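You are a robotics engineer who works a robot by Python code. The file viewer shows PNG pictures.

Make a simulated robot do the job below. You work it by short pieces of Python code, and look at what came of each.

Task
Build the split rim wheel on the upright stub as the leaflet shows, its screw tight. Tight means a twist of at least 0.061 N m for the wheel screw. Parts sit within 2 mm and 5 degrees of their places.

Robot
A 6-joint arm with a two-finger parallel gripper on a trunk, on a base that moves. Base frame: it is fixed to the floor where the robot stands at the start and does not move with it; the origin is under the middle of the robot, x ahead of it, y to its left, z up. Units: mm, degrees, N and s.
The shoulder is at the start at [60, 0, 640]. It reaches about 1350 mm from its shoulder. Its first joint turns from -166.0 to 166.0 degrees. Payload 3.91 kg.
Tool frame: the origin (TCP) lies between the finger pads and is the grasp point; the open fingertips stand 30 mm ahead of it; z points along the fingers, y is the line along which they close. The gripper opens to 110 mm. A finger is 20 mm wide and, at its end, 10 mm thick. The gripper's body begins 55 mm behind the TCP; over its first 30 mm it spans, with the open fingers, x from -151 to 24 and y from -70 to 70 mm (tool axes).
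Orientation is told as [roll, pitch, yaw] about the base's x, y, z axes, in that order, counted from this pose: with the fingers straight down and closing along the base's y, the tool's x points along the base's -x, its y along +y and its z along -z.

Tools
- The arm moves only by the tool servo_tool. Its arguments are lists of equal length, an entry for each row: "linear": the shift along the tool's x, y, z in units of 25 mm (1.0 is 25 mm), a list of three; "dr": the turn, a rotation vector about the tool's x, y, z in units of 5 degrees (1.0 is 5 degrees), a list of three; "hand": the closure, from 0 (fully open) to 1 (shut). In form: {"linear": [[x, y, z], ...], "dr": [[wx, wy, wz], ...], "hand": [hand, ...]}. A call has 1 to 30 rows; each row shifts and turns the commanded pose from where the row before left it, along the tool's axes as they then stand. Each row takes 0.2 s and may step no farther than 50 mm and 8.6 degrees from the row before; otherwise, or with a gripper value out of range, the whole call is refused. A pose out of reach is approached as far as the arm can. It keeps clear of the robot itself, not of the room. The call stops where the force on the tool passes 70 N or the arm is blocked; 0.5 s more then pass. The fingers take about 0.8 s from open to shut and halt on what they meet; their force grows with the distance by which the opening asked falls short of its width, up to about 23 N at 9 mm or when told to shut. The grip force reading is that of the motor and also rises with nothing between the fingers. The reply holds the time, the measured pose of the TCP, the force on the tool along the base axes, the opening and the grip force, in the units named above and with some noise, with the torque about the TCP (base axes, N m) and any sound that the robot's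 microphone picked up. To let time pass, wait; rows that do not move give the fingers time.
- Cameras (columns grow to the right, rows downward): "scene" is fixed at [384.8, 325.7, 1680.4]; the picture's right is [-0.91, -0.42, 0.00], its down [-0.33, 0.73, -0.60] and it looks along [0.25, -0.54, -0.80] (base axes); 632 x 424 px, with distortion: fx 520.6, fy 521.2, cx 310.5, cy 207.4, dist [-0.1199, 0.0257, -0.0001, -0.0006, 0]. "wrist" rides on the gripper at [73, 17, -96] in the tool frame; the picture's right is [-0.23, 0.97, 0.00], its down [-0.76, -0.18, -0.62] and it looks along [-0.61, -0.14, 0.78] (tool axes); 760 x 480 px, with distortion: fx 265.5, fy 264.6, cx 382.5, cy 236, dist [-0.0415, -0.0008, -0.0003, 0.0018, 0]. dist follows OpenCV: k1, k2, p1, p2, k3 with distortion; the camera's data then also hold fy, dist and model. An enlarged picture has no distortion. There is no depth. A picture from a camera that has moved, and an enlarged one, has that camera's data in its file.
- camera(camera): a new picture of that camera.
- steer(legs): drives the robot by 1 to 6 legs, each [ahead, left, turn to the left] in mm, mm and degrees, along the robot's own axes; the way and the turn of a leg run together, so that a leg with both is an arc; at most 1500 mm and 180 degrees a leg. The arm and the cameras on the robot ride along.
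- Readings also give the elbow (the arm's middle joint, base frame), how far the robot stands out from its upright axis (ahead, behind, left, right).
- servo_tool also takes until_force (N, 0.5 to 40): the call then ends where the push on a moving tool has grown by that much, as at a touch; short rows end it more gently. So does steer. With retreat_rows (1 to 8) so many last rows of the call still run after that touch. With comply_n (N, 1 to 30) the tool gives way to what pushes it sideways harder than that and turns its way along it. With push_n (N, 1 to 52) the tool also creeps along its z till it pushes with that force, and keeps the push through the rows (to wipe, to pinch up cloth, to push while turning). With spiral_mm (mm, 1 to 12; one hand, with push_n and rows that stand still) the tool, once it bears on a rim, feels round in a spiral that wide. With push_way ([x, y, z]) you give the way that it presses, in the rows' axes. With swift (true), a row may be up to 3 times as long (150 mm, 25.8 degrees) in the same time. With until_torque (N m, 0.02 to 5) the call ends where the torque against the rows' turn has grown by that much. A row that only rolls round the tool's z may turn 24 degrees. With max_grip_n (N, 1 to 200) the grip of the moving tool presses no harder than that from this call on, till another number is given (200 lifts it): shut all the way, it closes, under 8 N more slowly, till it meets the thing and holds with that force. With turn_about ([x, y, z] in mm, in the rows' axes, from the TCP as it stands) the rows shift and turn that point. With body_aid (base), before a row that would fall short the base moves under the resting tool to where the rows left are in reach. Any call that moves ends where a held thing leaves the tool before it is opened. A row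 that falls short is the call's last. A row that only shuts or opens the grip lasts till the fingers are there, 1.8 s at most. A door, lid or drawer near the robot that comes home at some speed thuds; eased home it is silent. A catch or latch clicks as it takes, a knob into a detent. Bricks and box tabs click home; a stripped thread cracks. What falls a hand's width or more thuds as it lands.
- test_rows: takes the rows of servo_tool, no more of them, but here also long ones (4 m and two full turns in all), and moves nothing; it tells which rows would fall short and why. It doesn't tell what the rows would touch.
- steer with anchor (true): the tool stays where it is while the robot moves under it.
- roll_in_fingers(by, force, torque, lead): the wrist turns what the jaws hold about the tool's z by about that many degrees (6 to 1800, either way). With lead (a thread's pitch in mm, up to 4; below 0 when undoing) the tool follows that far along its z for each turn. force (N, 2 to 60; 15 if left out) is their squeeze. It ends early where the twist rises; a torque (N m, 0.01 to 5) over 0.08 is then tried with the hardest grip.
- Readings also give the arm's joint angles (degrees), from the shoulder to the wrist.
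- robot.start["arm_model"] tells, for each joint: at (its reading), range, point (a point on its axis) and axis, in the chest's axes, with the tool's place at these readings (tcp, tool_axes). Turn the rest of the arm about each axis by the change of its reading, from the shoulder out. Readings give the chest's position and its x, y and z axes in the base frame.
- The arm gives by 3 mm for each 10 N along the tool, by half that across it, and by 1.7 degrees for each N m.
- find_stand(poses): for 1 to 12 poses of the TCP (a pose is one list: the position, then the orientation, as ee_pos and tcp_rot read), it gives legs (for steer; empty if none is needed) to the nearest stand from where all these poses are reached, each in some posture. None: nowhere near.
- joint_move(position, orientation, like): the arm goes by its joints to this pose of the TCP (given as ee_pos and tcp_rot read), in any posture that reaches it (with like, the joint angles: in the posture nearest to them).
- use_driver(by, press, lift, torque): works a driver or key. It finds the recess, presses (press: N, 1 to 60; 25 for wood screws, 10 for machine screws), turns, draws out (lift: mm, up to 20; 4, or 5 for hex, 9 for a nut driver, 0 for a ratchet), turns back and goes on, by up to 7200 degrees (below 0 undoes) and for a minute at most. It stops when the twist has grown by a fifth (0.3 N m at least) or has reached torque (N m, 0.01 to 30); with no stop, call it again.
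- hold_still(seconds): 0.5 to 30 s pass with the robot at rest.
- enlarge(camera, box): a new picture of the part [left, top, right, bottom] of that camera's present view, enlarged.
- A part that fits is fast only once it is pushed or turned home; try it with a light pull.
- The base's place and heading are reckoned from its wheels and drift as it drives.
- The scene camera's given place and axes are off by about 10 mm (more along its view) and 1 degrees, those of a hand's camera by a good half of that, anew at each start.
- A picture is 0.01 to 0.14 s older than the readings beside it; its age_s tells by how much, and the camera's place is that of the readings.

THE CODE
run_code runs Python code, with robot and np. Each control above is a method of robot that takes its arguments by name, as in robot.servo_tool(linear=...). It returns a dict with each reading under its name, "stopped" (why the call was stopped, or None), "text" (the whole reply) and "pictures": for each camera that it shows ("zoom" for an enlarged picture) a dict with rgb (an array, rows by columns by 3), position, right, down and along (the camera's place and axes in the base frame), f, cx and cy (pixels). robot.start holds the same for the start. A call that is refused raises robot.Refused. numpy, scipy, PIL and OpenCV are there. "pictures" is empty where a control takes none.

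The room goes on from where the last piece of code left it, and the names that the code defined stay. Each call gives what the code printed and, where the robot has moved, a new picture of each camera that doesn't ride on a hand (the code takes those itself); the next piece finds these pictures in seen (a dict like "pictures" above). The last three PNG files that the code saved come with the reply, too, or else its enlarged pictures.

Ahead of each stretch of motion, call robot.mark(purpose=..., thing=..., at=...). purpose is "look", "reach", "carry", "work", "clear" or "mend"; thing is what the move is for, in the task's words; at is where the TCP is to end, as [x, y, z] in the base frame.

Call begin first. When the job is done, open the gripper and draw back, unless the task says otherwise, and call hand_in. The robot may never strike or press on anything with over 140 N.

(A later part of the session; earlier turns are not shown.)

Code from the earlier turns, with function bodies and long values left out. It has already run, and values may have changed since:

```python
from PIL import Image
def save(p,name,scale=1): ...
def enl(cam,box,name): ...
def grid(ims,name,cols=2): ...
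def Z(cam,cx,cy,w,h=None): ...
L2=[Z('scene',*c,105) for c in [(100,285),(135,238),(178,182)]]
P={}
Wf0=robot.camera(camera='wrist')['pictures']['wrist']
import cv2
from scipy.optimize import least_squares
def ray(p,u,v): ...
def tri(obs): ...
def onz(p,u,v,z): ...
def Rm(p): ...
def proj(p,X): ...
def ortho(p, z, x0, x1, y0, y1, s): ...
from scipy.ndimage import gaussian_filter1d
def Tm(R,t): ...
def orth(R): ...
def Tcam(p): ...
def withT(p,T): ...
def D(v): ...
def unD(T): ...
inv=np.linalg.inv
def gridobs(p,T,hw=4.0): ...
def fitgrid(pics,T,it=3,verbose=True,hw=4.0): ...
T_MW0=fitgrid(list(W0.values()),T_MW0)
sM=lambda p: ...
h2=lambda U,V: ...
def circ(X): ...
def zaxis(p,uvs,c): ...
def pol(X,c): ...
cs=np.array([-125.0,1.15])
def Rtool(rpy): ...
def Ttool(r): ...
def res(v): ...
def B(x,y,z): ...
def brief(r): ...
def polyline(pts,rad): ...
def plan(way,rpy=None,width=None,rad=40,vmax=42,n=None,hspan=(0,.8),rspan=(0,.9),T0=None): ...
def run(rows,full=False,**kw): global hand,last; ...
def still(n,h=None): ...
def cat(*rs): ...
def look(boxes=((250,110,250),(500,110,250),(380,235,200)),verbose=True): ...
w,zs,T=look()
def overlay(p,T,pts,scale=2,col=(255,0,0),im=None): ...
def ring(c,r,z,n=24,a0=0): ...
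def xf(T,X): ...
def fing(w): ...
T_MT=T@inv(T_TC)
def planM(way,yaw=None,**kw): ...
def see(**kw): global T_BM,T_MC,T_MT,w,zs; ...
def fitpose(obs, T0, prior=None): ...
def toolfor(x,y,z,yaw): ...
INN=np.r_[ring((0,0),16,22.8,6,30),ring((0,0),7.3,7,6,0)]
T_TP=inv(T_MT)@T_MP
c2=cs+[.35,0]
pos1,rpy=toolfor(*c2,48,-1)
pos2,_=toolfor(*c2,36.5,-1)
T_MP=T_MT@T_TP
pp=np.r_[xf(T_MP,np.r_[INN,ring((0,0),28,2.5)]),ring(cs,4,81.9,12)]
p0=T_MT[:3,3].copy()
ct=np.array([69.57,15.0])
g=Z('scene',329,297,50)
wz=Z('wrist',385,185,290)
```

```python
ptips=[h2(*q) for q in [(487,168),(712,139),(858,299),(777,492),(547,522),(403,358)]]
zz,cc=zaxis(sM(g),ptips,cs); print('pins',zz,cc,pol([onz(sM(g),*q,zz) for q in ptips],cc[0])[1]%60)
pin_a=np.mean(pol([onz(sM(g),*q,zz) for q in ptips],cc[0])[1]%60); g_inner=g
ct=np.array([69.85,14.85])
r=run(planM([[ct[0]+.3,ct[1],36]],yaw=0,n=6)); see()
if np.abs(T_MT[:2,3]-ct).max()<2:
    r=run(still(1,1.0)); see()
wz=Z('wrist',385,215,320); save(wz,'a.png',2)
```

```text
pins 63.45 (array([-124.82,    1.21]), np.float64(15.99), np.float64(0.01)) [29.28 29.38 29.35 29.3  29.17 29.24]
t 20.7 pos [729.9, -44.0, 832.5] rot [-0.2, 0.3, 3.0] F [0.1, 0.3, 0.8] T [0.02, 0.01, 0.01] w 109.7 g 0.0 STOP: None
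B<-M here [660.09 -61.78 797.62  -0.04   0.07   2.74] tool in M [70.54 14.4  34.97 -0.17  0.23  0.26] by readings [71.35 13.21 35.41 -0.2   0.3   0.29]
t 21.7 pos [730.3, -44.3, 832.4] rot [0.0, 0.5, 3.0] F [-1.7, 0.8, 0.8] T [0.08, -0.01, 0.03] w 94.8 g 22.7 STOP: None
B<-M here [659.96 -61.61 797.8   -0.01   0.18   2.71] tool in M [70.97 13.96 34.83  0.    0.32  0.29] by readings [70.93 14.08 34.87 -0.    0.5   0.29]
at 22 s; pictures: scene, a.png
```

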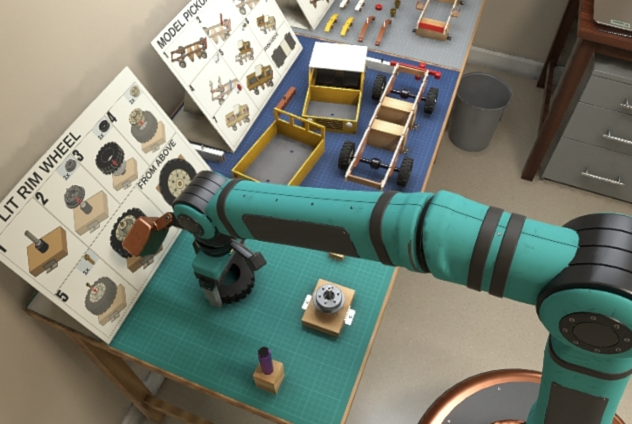

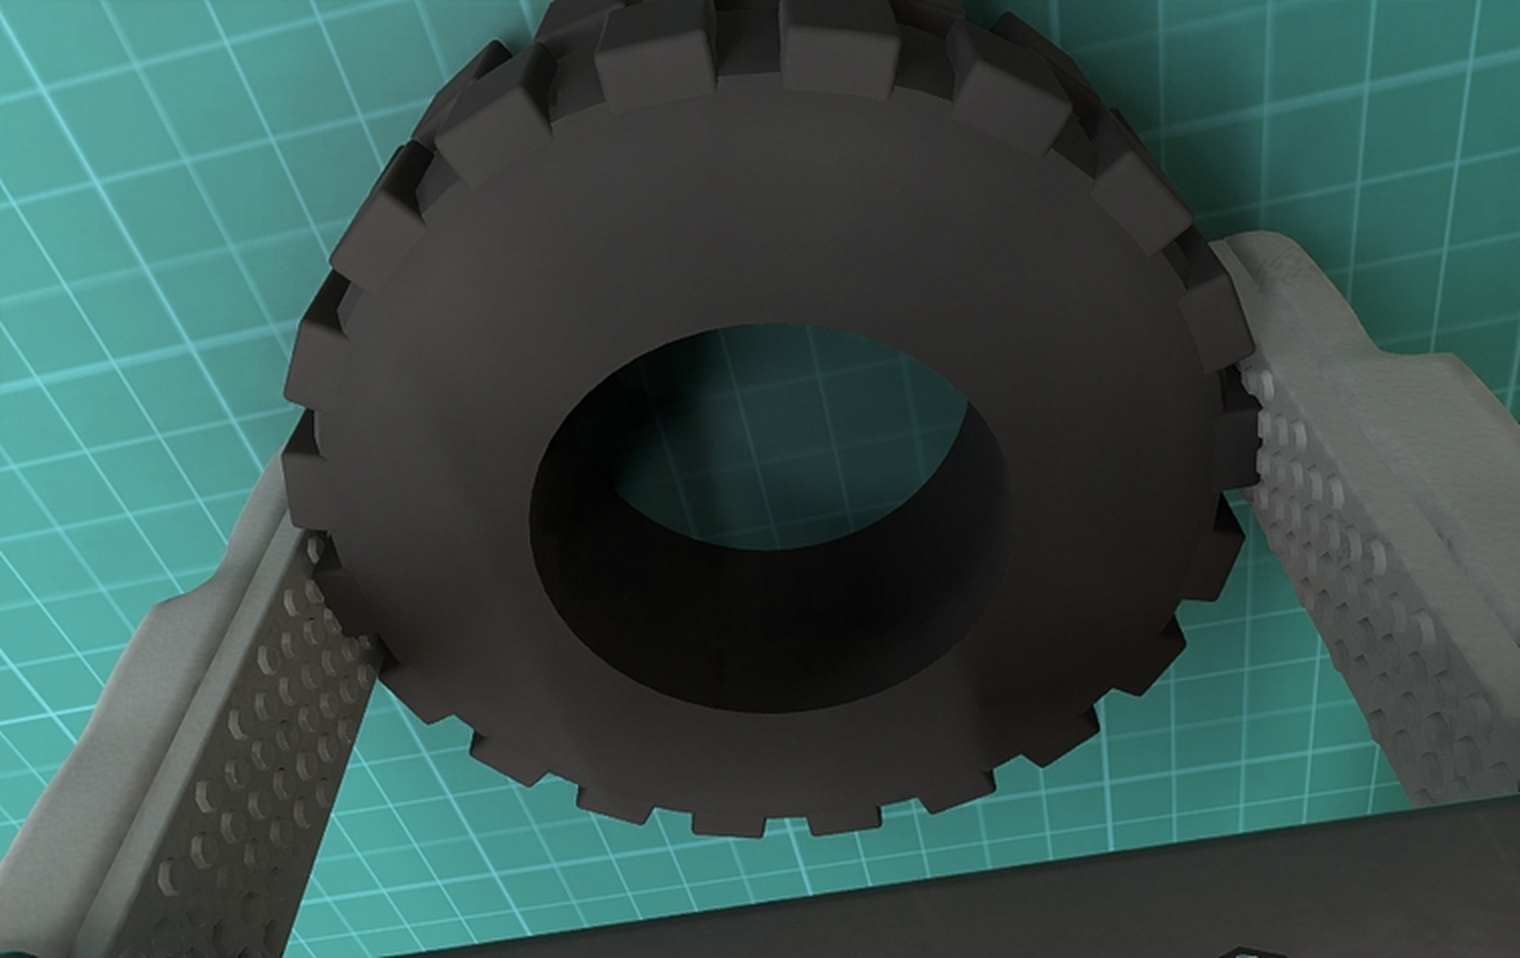

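```python
def edges(p,T_obj,r,z,a0=0,a1=360,n=72,sr=8,thr=1.5):
    img=cv2.GaussianBlur(np.sqrt(np.asarray(p['rgb']).astype('float32'))*16,(0,0),.8); H,W=img.shape[:2]; out=[]
    for a in np.radians(np.linspace(a0,a1,n,endpoint=False)):
        X=np.array([r*np.cos(a),r*np.sin(a),z]); X2=np.array([r*np.cos(a+.01),r*np.sin(a+.01),z])
        u=proj(p,xf(T_obj,X)); t=proj(p,xf(T_obj,X2))-u; t/=np.linalg.norm(t); nn=np.array([t[1],-t[0]])
        if not(sr+3<u[0]<W-sr-3 and sr+3<u[1]<H-sr-3): continue
        s=np.arange(-sr,sr+.01,.25); G=(u+s[:,None,None]*nn+np.arange(-2,3)[None,:,None]*t).astype('float32')
        pr=cv2.remap(img,G[...,0],G[...,1],cv2.INTER_CUBIC).mean(1); gr=np.linalg.norm(gaussian_filter1d(pr,2,axis=0,order=1),axis=1)*4
        k=np.argmax(gr)
        if gr[k]>thr and 1<k<len(s)-2: out.append((X,u+s[k]*nn,nn))
    return out
def circfit(p,T_obj,r,z,**kw):
    e=edges(p,T_obj,r,z,**kw); q=withT(p,inv(T_obj)@Tcam(p)); X=np.array([onz(q,*a[1],z)[:2] for a in e])
    s=least_squares(lambda v:np.linalg.norm(X-v[:2],axis=1)-v[2],[0,0,r],loss='cauchy',f_scale=.08)
    return xf(T_obj,[*s.x[:2],z]),round(s.x[2],2),len(e),float(np.median(np.abs(s.fun)).round(3))
To=D(np.array([*ct,0,0,0,0])); q=withT(wz,T_MC)
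for z in (29.5,30,30.5): print(z,circfit(q,To,24,z,sr=10))
for z in (-.4,0): print(z,circfit(q,To,24,z,a0=-50,a1=70,sr=10))
gs_=Z('scene',229,278,80)
for z in (29.5,30,30.5): print('scene',z,circfit(sM(gs_),To,24,z,a0=120,a1=280,sr=8),circfit(sM(P['tyre']),To,24,z,sr=6))
save(gs_,'a.png',2)
```

```text
29.5 (array([70.77, 13.68, 29.5 ]), np.float64(24.15), 72, 0.037)
30 (array([70.39, 13.76, 30.  ]), np.float64(24.03), 72, 0.034)
30.5 (array([70.01, 13.84, 30.5 ]), np.float64(23.91), 72, 0.036)
-0.4 (array([70.47, 13.59, -0.4 ]), np.float64(24.19), 72, 0.02)
0 (array([70.22, 13.63,  0.  ]), np.float64(24.13), 72, 0.018)
scene 29.5 (array([70.53, 13.55, 29.5 ]), np.float64(24.06), 72, 0.02) (array([70.11, 14.4 , 29.5 ]), np.float64(23.97), 72, 0.026)
scene 30 (array([70.35, 13.79, 30.  ]), np.float64(24.06), 72, 0.023) (array([69.92, 14.63, 30.  ]), np.float64(23.95), 72, 0.024)
scene 30.5 (array([70.14, 14.02, 30.5 ]), np.float64(24.04), 72, 0.021) (array([69.72, 14.87, 30.5 ]), np.float64(23.94), 72, 0.025)
at 22 s; pictures: a.png
```

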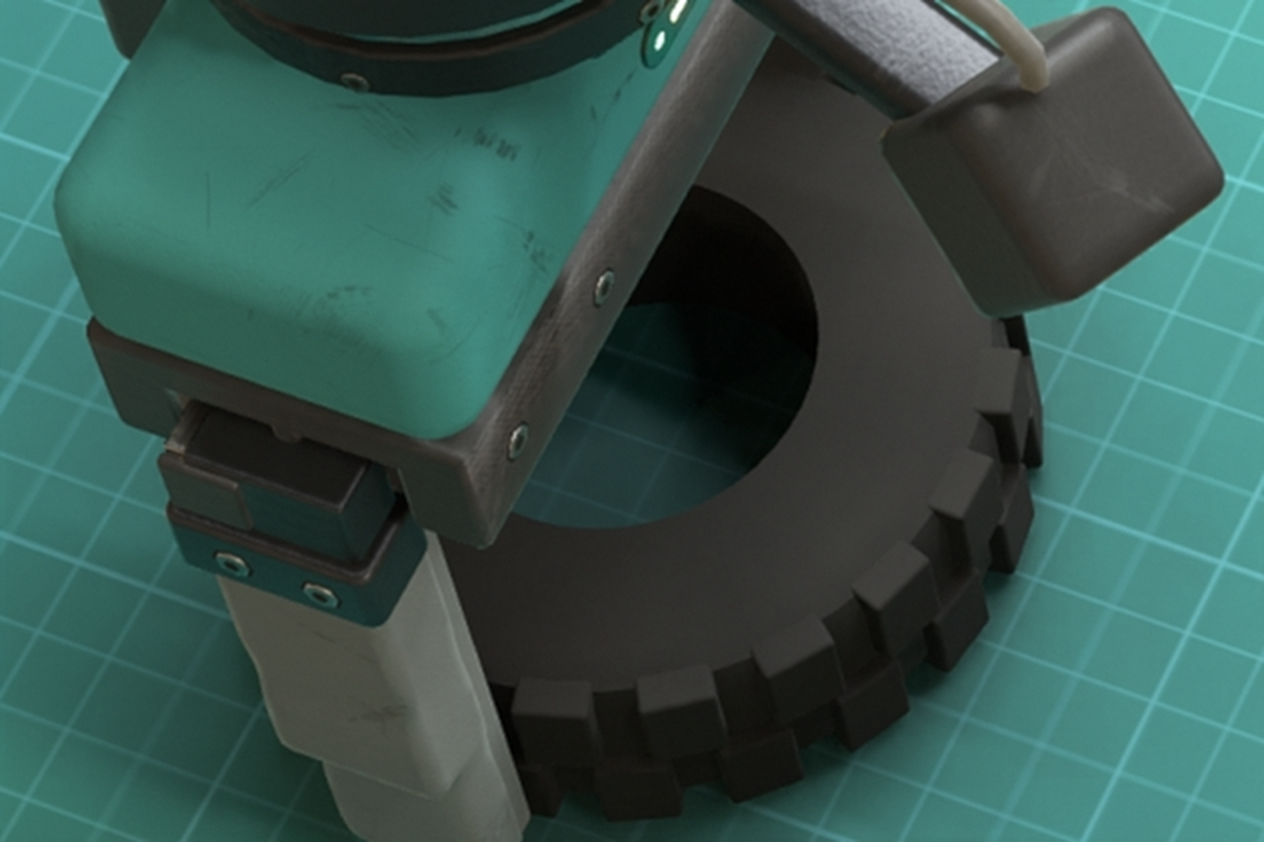

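```python
T_MP=D(np.array([70.37,13.77,0,0,0,0])); T_TP=inv(T_MT)@T_MP; wz_t=wz
lug=[h2(*a) for a in [(650,40),(840,32),(728,836),(845,832),(612,815),(962,803)]]
print(pol([onz(q,*a,28) for a in lug],T_MP[:2,3])[1]%18)
pl=sM(L2[2]); o0=np.array([219.16,0,0]); up=np.array([368.14-219.16,0,260.59]); up/=np.linalg.norm(up); nrm=np.cross(up,[0,1,0])
o,d=ray(pl,330,221); c=o+d*((o0-o)@nrm)/(d@nrm)
s=np.arange(-70,70,.15); A,Bq=np.meshgrid(s,s)
uv=proj(pl,c+A[...,None]*np.array([0,-1,0])-Bq[...,None]*up).astype('float32')
Image.fromarray(cv2.remap(pl['rgb'],uv[...,0],uv[...,1],cv2.INTER_CUBIC)).save('a.png')
```

```text
[16.94 17.38 17.19 16.75 17.4  16.83]
at 22 s; pictures: a.png
```

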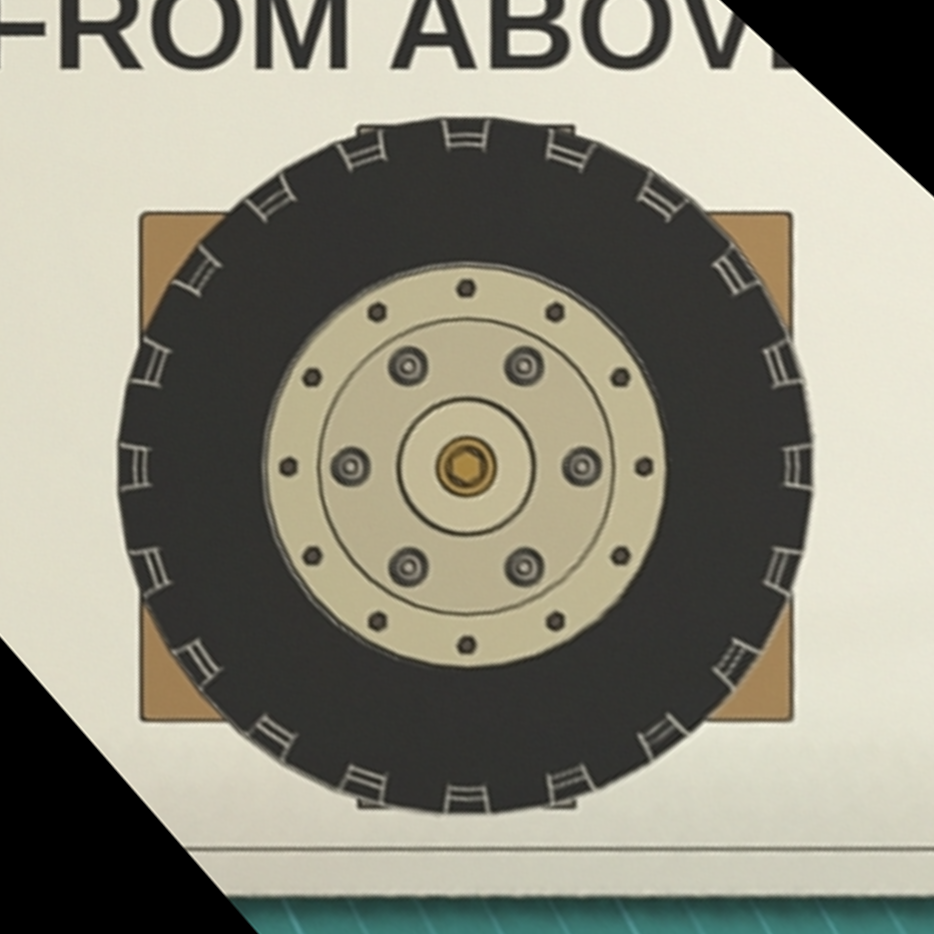

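```python
cp=np.array([-124.85,1.2])
pos,rpy=toolfor(*cp,61,-8.1); print(pos,rpy)
robot.mark(purpose='carry',thing='tyre',at=B(*toolfor(*cp,43,-8.1)[0]).tolist())
p0=T_MT[:3,3]
r=run(planM([[p0[0],p0[1],145],[pos[0],pos[1],145],pos],yaw=rpy,rad=[(90,80),(60,40)],n=13,rspan=(.1,.8)))
see(boxes=((180,110,250),(590,110,250),(385,60,180))); T_MP=T_MT@T_TP; print('part',unD(T_MP))
wz=Z('wrist',385,215,320); q=withT(wz,T_MC)
print(circfit(q,T_MP,24,30,sr=10),circfit(q,T_MP,24,0,a0=-50,a1=70,sr=10))
Image.fromarray(overlay(wz,T_MC,np.r_[xf(T_MP,np.r_[ring((0,0),24,0),ring((0,0),24,30)]),ring(cs,4,81.9,12),ring(cp,16,63.45,6,29.3)])).save('a.png')
```

```text
[-124.23    1.31   95.83] [ 0.    0.32 -7.81]
t 25.0 pos [536.7, -65.2, 893.6] rot [-0.1, 0.2, -5.4] F [0.0, -0.1, -1.6] T [0.0, 0.01, -0.02] w 94.8 g 23.2 STOP: None
B<-M here [660.64 -61.2  798.1   -0.1    0.16   2.6 ] tool in M [-124.26    1.47   95.16    0.03    0.05   -8.  ] by readings [-123.41    2.24   96.03   -0.09    0.21   -8.11]
part [-124.72    1.35   60.33    0.     -0.27   -8.3 ]
(array([-124.86,    1.35,   90.33]), np.float64(24.03), 72, 0.032) (array([-124.8 ,    1.22,   60.33]), np.float64(24.14), 72, 0.02)
at 25 s; pictures: scene, a.png
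```

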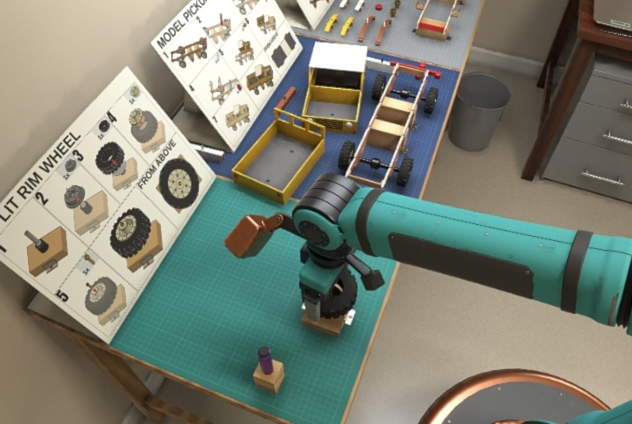

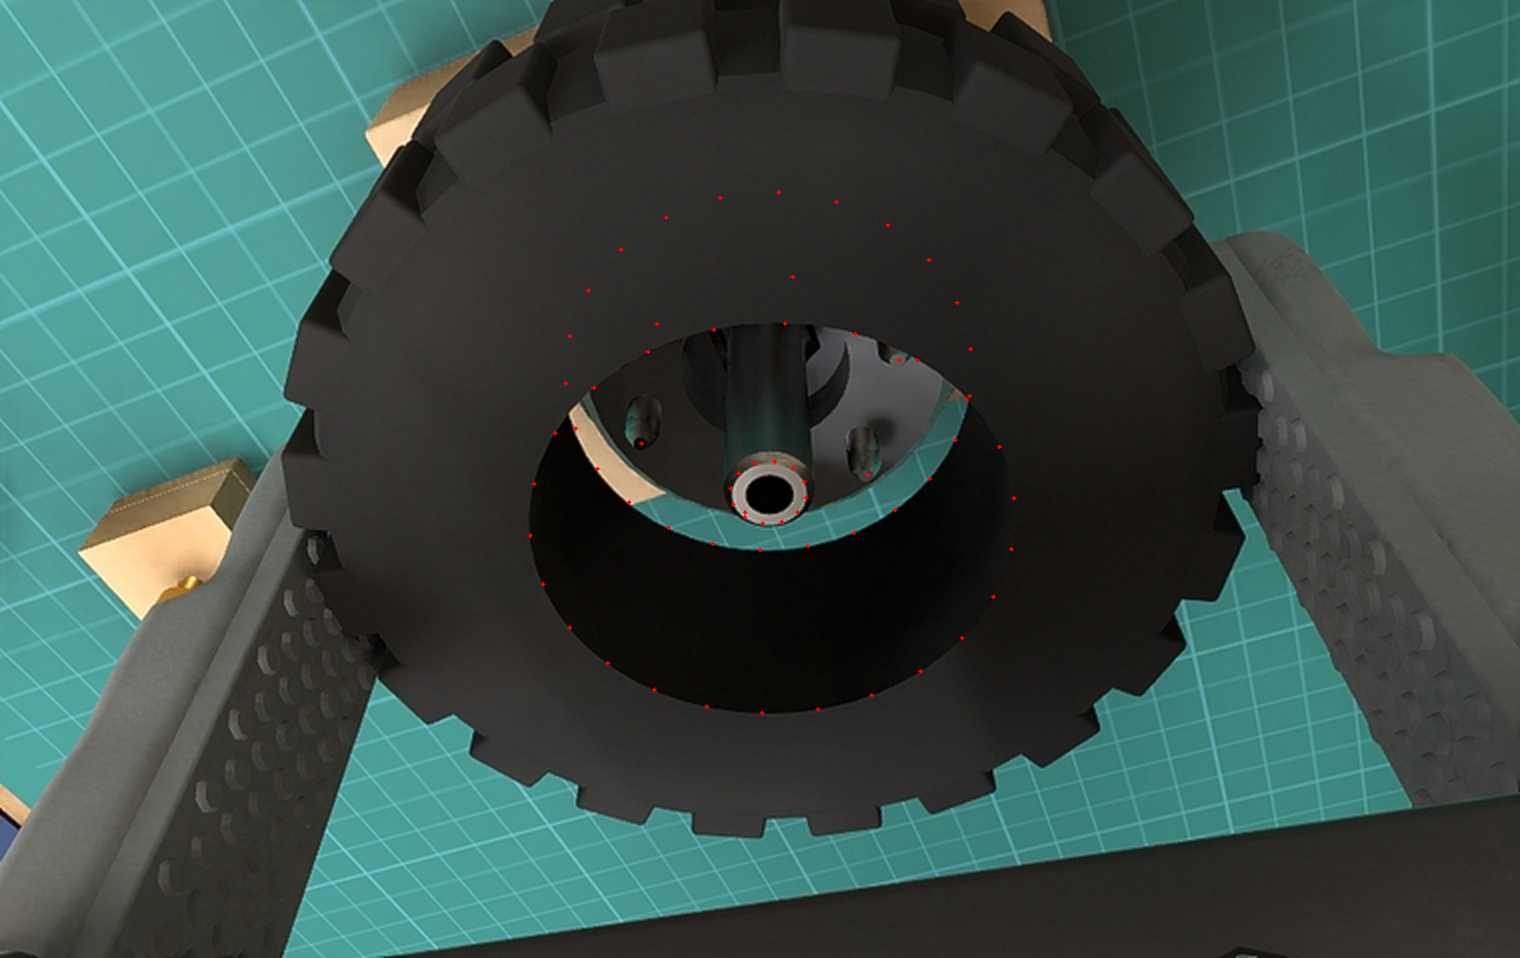

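```python
p0=T_MT[:3,3].copy()
r=run(planM([p0+[0,0,-21]],n=8),until_force=7,full=True)
TB=((180,110,250),(590,110,250),(385,60,180))
see(boxes=TB); T_MP=T_MT@T_TP; print('part',unD(T_MP))
wz=Z('wrist',385,215,320); q=withT(wz,T_MC)
print(circfit(q,T_MP,24,30,sr=10))
Image.fromarray(overlay(wz,T_MC,np.r_[xf(T_MP,np.r_[ring((0,0),24,30)]),ring(cs,4,81.9,12),ring(cp,16,63.45,6,29.3)])).save('a.png')
```

```text
t: 26.8
ee_pos: [535.0, -65.8, 883.0]
tcp_rot: [-0.2, -0.5, -5.3]
contact_force: [0.3, -0.5, 1.7]
torque: [-0.06, -0.09, 0.02]
grip_width: 94.8
grasp_force: 22.8
joint angles: [7.8, -9.7, 0.0, 119.5, -0.2, 69.7, -2.5]
elbow: [8.8, 8.6, 1230.4]
joints allow a turn about the tool's z of: [170.0, -170.0]
robot x, y, heading: [0.4, 2.3, -0.1]
stands out: [694.0, 305.0, 305.0, 305.0]
chest position: [62.3, -0.4, 638.9]
chest axes: [[1.0, 0.0, -0.0022], [0.0, 1.0, 0.0002], [0.0022, -0.0002, 1.0]]
stopped in row 6: the force on the tool changed by as much as was asked; the commanded pose now lies on the row's line, as far along as the tool got
B<-M here [659.29 -61.26 797.33  -0.03  -0.03   2.7 ] tool in M [-124.33    1.27   85.73   -0.21   -0.46   -8.  ] by readings [-125.99    0.95   84.56   -0.23   -0.49   -8.01]
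part [-124.48    0.99   50.9    -0.23   -0.78   -8.29]
(array([-124.89,    1.12,   80.89]), np.float64(24.03), 72, 0.027)
at 27 s; pictures: scene, a.png
```

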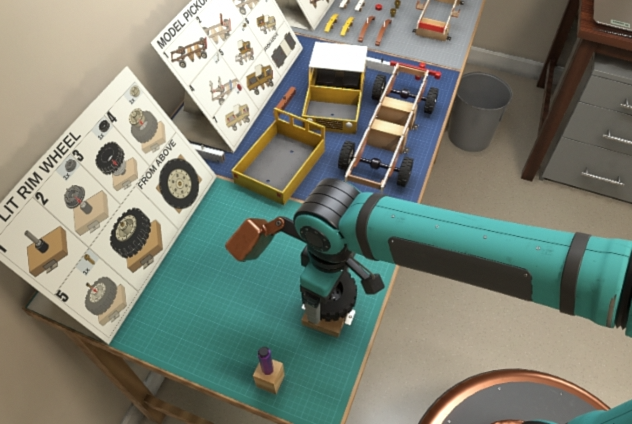

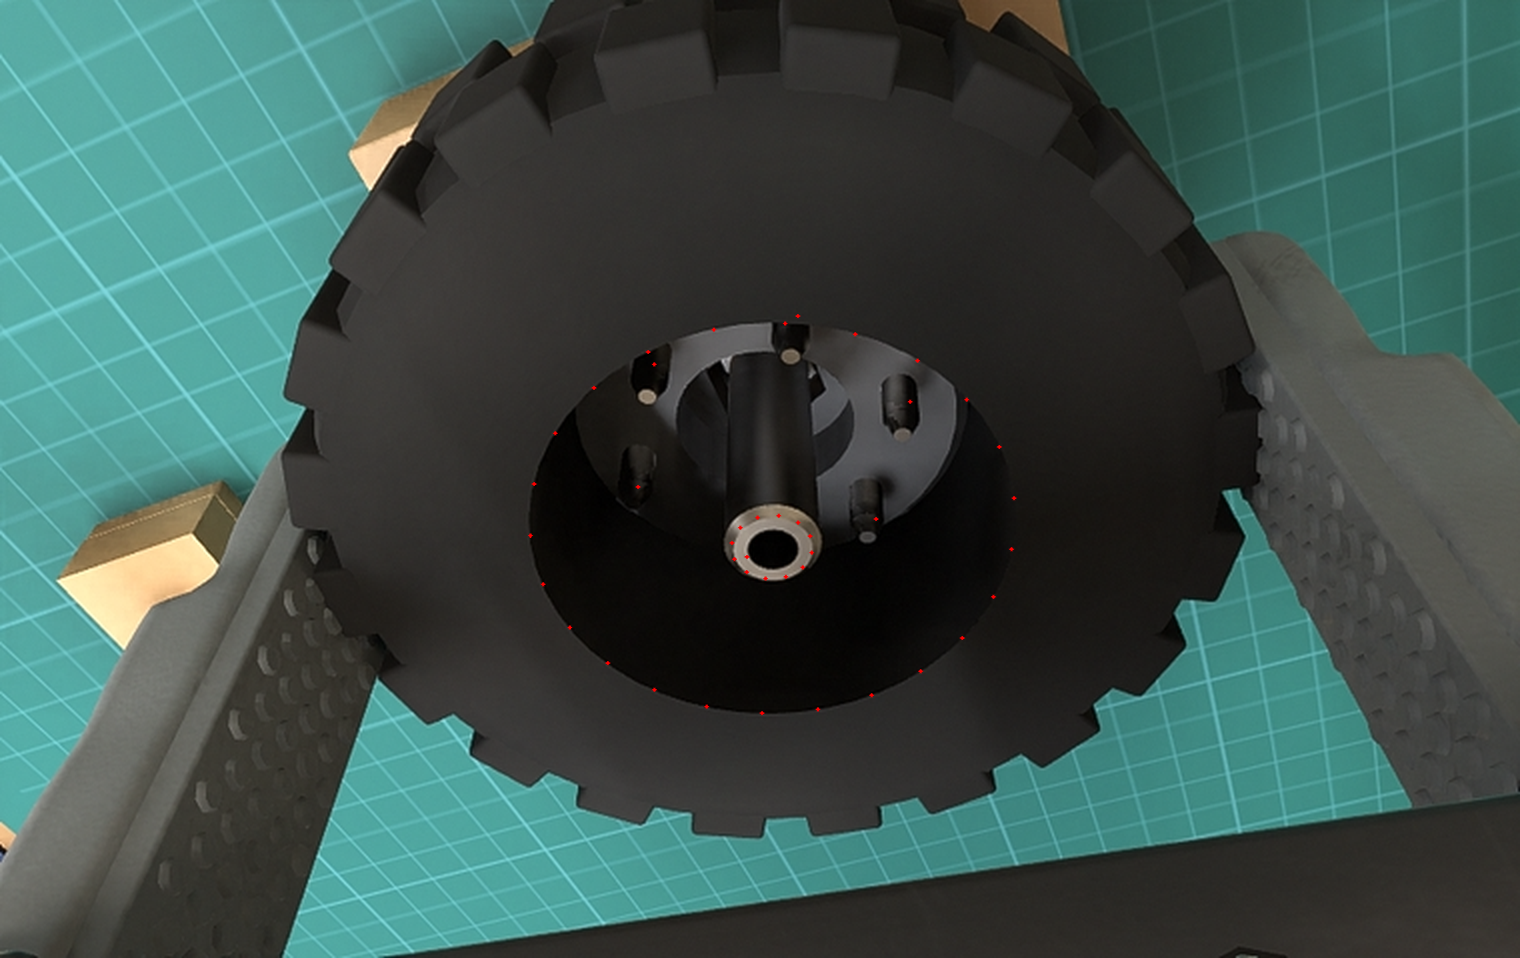

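```python
wz2=Z('wrist',387,208,105); 
a=np.asarray(wz2['rgb']).astype(float); a=(255*(a/255)**.55).astype('uint8'); Image.fromarray(a).resize((1520,958),Image.LANCZOS).save('a.png')
Ti=fitpose([(q,INN[:6],[h2(*a) for a in [(790,355),(647,396),(902,433),(867,537)]])],D(np.array([*cp,40.6,0,3,-.7]))); print(unD(Ti))
g=Z('scene',329,297,80); save(g,'b.png',2)
```

```text
fit rms px 0.11
[-124.86    0.89   41.59    3.6     6.04   -0.86]
at 27 s; pictures: a.png, b.png
```

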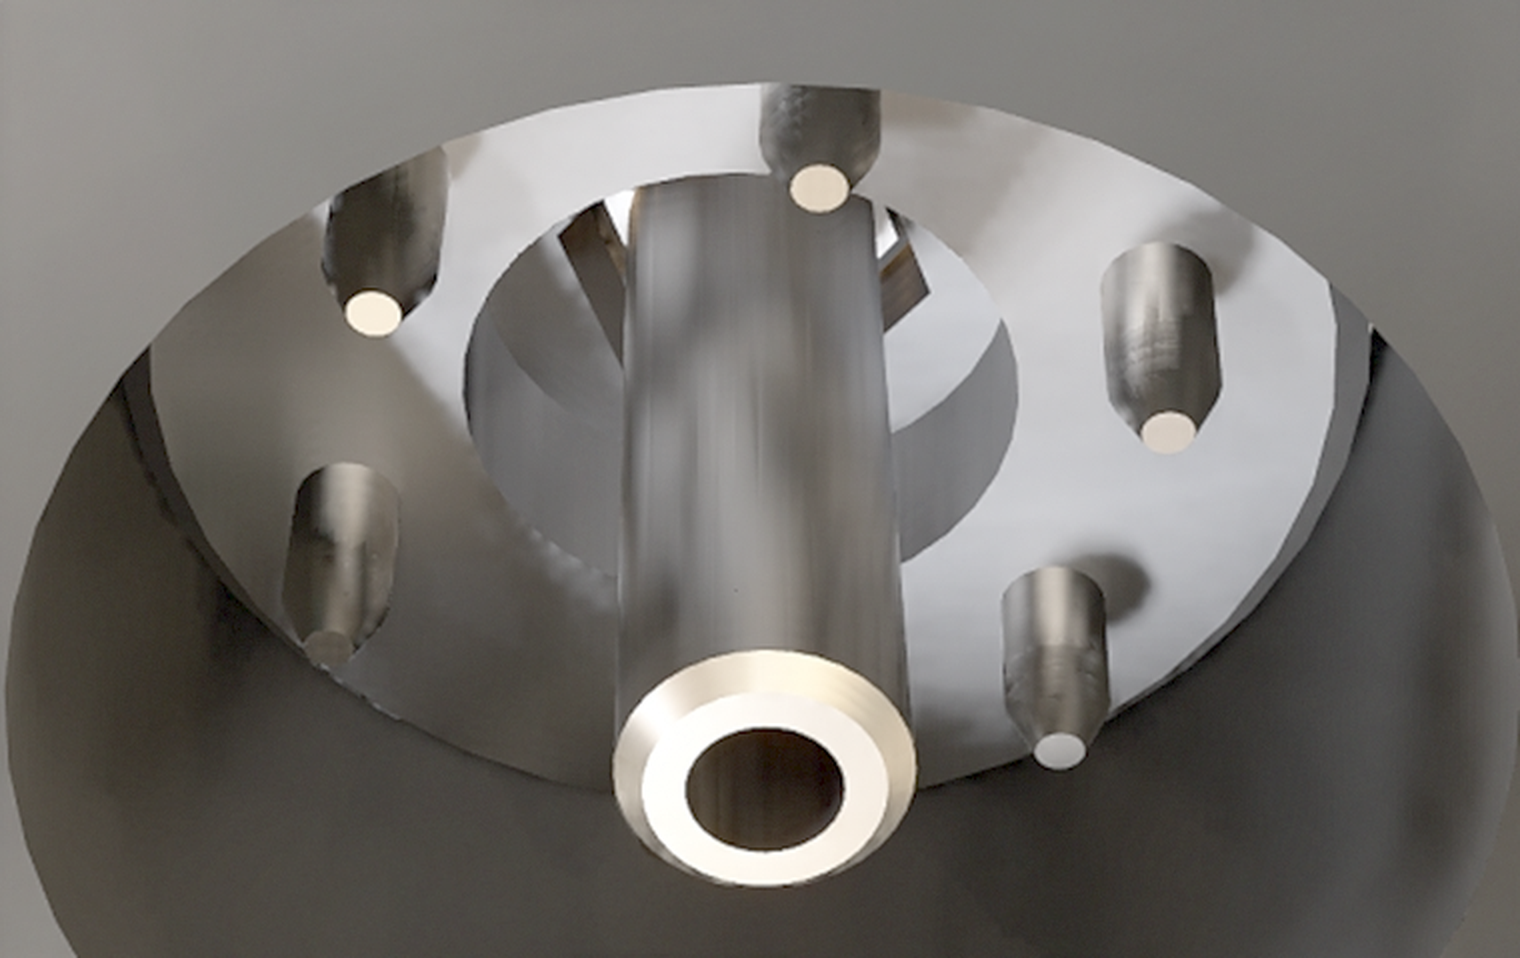

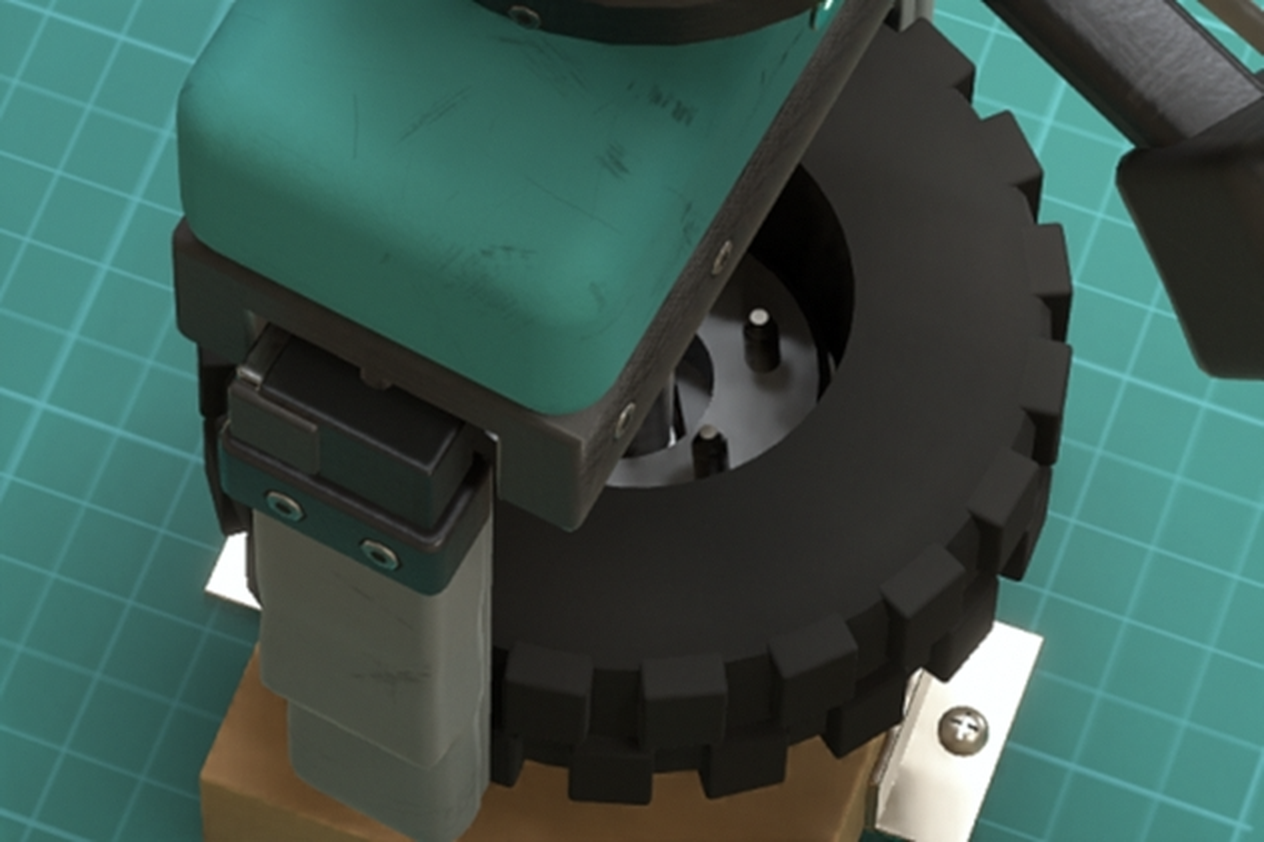

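```python
pos,rpy=toolfor(-124.2,0.7,52.3,-8.3)
robot.mark(purpose='mend',thing='tyre',at=B(*pos).tolist())
rpy=[-.1,-.1,rpy[2]]; pos=pos+[-.25,0,0]
r=run(planM([pos],yaw=rpy,n=2))
see(boxes=TB); T_MP=T_MT@T_TP; print('part',unD(T_MP))
wz=Z('wrist',385,215,200); q=withT(wz,T_MC)
print(circfit(q,T_MP,24,30,sr=10))
Image.fromarray(overlay(wz,T_MC,np.r_[xf(T_MP,np.r_[ring((0,0),24,30)]),ring(cs,4,81.9,12),ring(cp,16,63.45,6,29.3)])).save('a.png')
```

```text
t 27.2 pos [534.9, -65.5, 883.5] rot [-0.1, 0.4, -5.2] F [0.9, -0.2, -1.1] T [-0.01, -0.01, 0.0] w 94.8 g 23.1 STOP: None
B<-M here [659.03 -61.18 796.78  -0.08   0.17   2.79] tool in M [-124.45    1.61   86.35    0.02    0.24   -7.99] by readings [-124.41    1.57   86.23   -0.07    0.41   -7.91]
part [-125.03    1.49   51.53   -0.01   -0.08   -8.28]
(array([-125.  ,    1.49,   81.53]), np.float64(24.05), 72, 0.032)
at 27 s; pictures: scene, a.png
```

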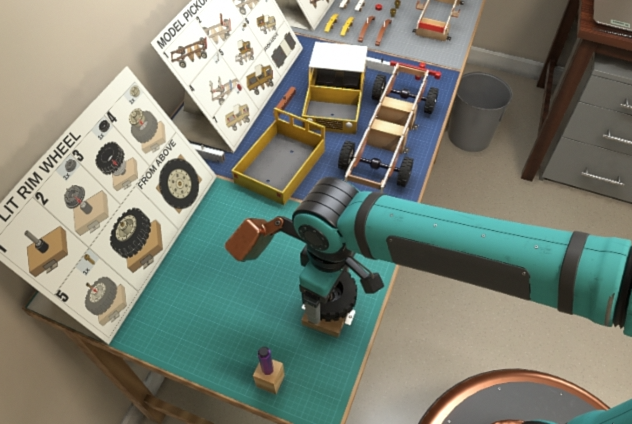

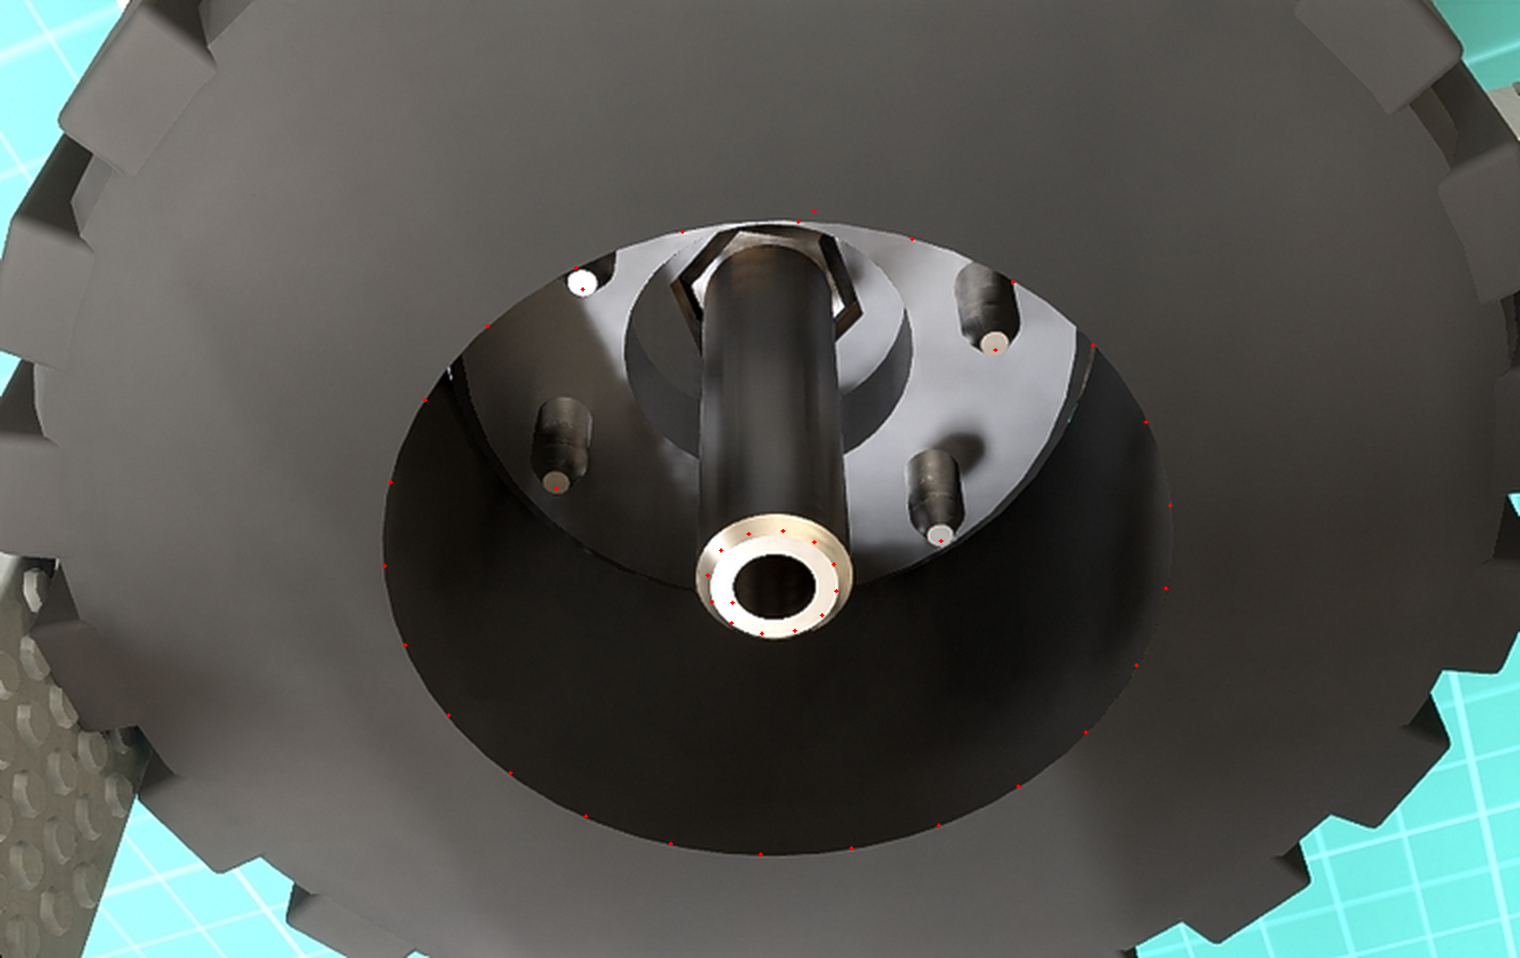

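```python
p0=T_MT[:3,3].copy()
robot.mark(purpose='carry',thing='tyre',at=B(*(p0+[0,0,-8.5])).tolist())
r=run(planM([p0+[0.1,0,-11.5]],n=6),until_force=7,full=True)
see(boxes=TB); T_MP=T_MT@T_TP; print('part',unD(T_MP))
wz=Z('wrist',385,215,200); q=withT(wz,T_MC)
print(circfit(q,T_MP,24,30,sr=10))
Image.fromarray(overlay(wz,T_MC,np.r_[xf(T_MP,np.r_[ring((0,0),24,30)]),ring(cs,4,81.9,12),ring(cp,16,63.45,6,29.3)])).save('a.png')
```

```text
t: 28.6
ee_pos: [536.1, -64.6, 876.4]
tcp_rot: [0.1, 0.3, -5.2]
contact_force: [1.6, -0.7, 5.7]
torque: [-0.02, -0.03, -0.01]
grip_width: 94.8
grasp_force: 22.9
joint angles: [7.9, -9.2, 0.0, 119.9, 0.1, 69.5, -2.7]
elbow: [11.5, 7.1, 1235.1]
joints allow a turn about the tool's z of: [170.0, -170.0]
robot x, y, heading: [0.4, 2.3, -0.1]
stands out: [695.0, 305.0, 305.0, 305.0]
chest position: [62.1, -0.3, 639.0]
chest axes: [[1.0, 0.0, -0.0019], [0.0, 1.0, 0.0002], [0.0019, -0.0002, 1.0]]
B<-M here [660.41 -60.15 798.94  -0.01  -0.03   2.77] tool in M [-124.35    1.55   77.52    0.13    0.32   -7.97] by readings [-123.21    2.45   79.25    0.12    0.29   -7.91]
part [-124.96    1.51   42.69    0.11    0.     -8.26]
(array([-124.9 ,    1.45,   72.69]), np.float64(24.05), 72, 0.024)
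at 29 s; pictures: scene, a.png
```

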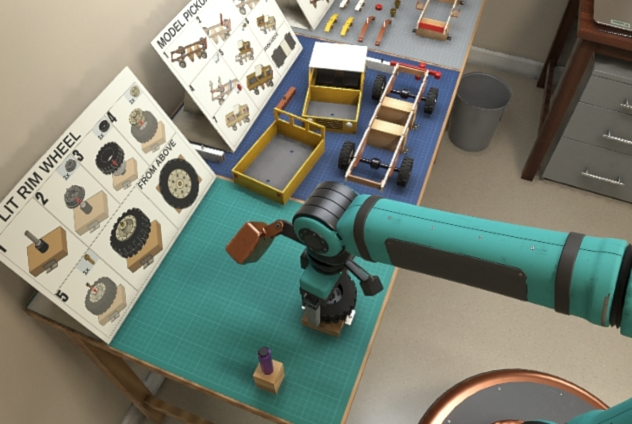

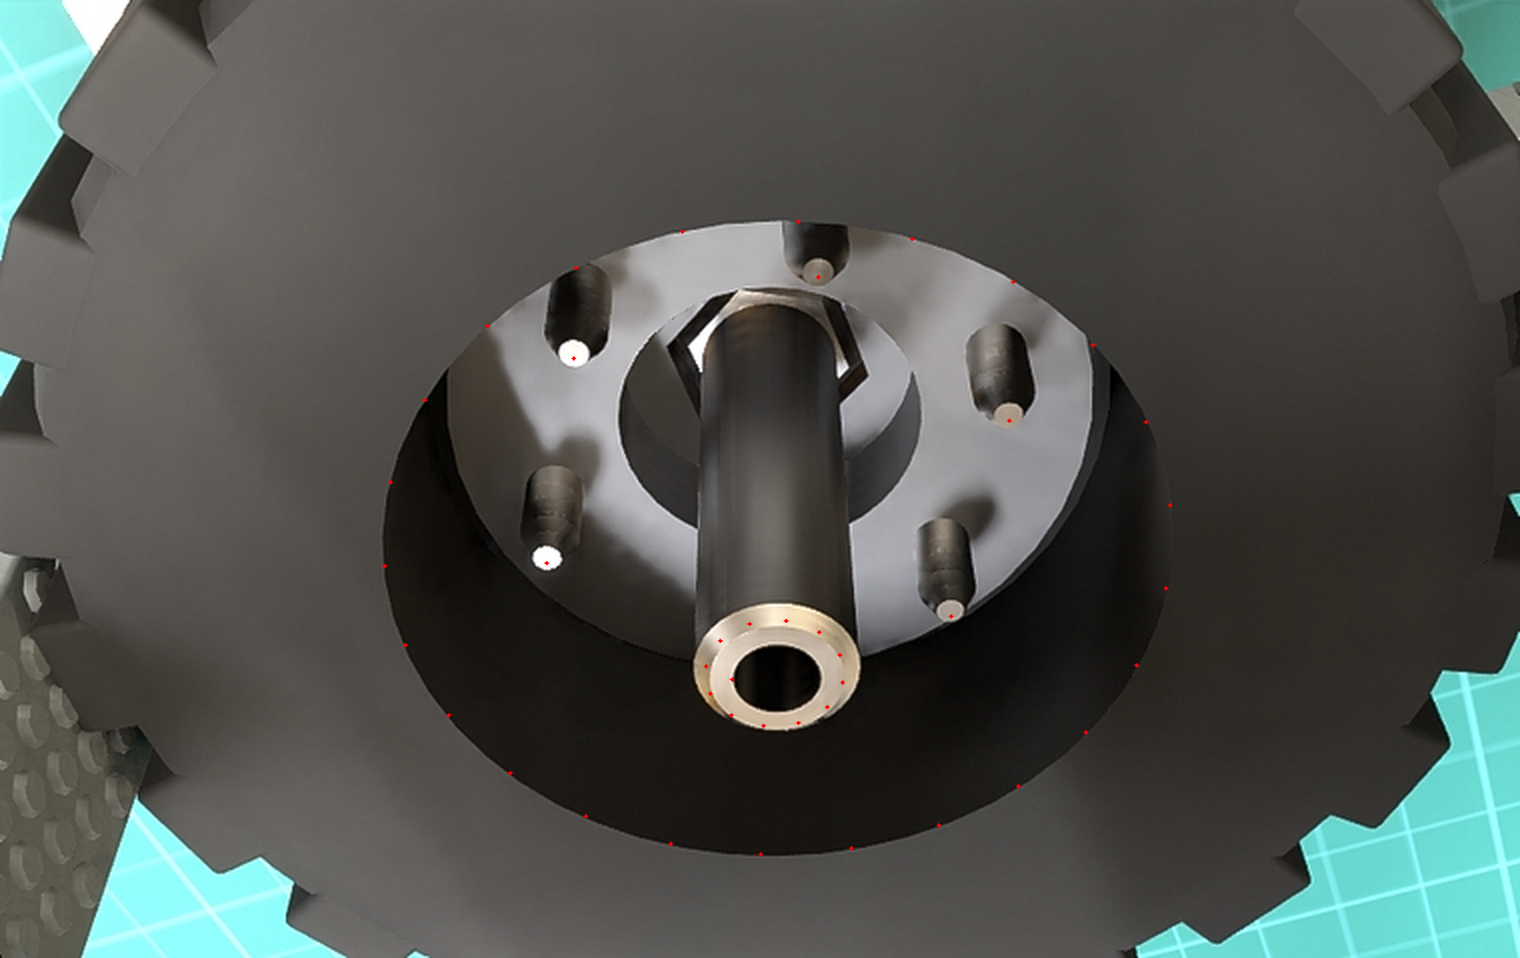

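```python
gc=Z('scene',385,130,190); wc=withT(Wf0,T_MW0)
save(w,'a.png',2); save(gc,'b.png',2)
Image.fromarray(Wf0['rgb'][130:330,240:560]).resize((1280,800),Image.LANCZOS).save('c.png')
```

```text
at 29 s; pictures: a.png, b.png, c.png
```

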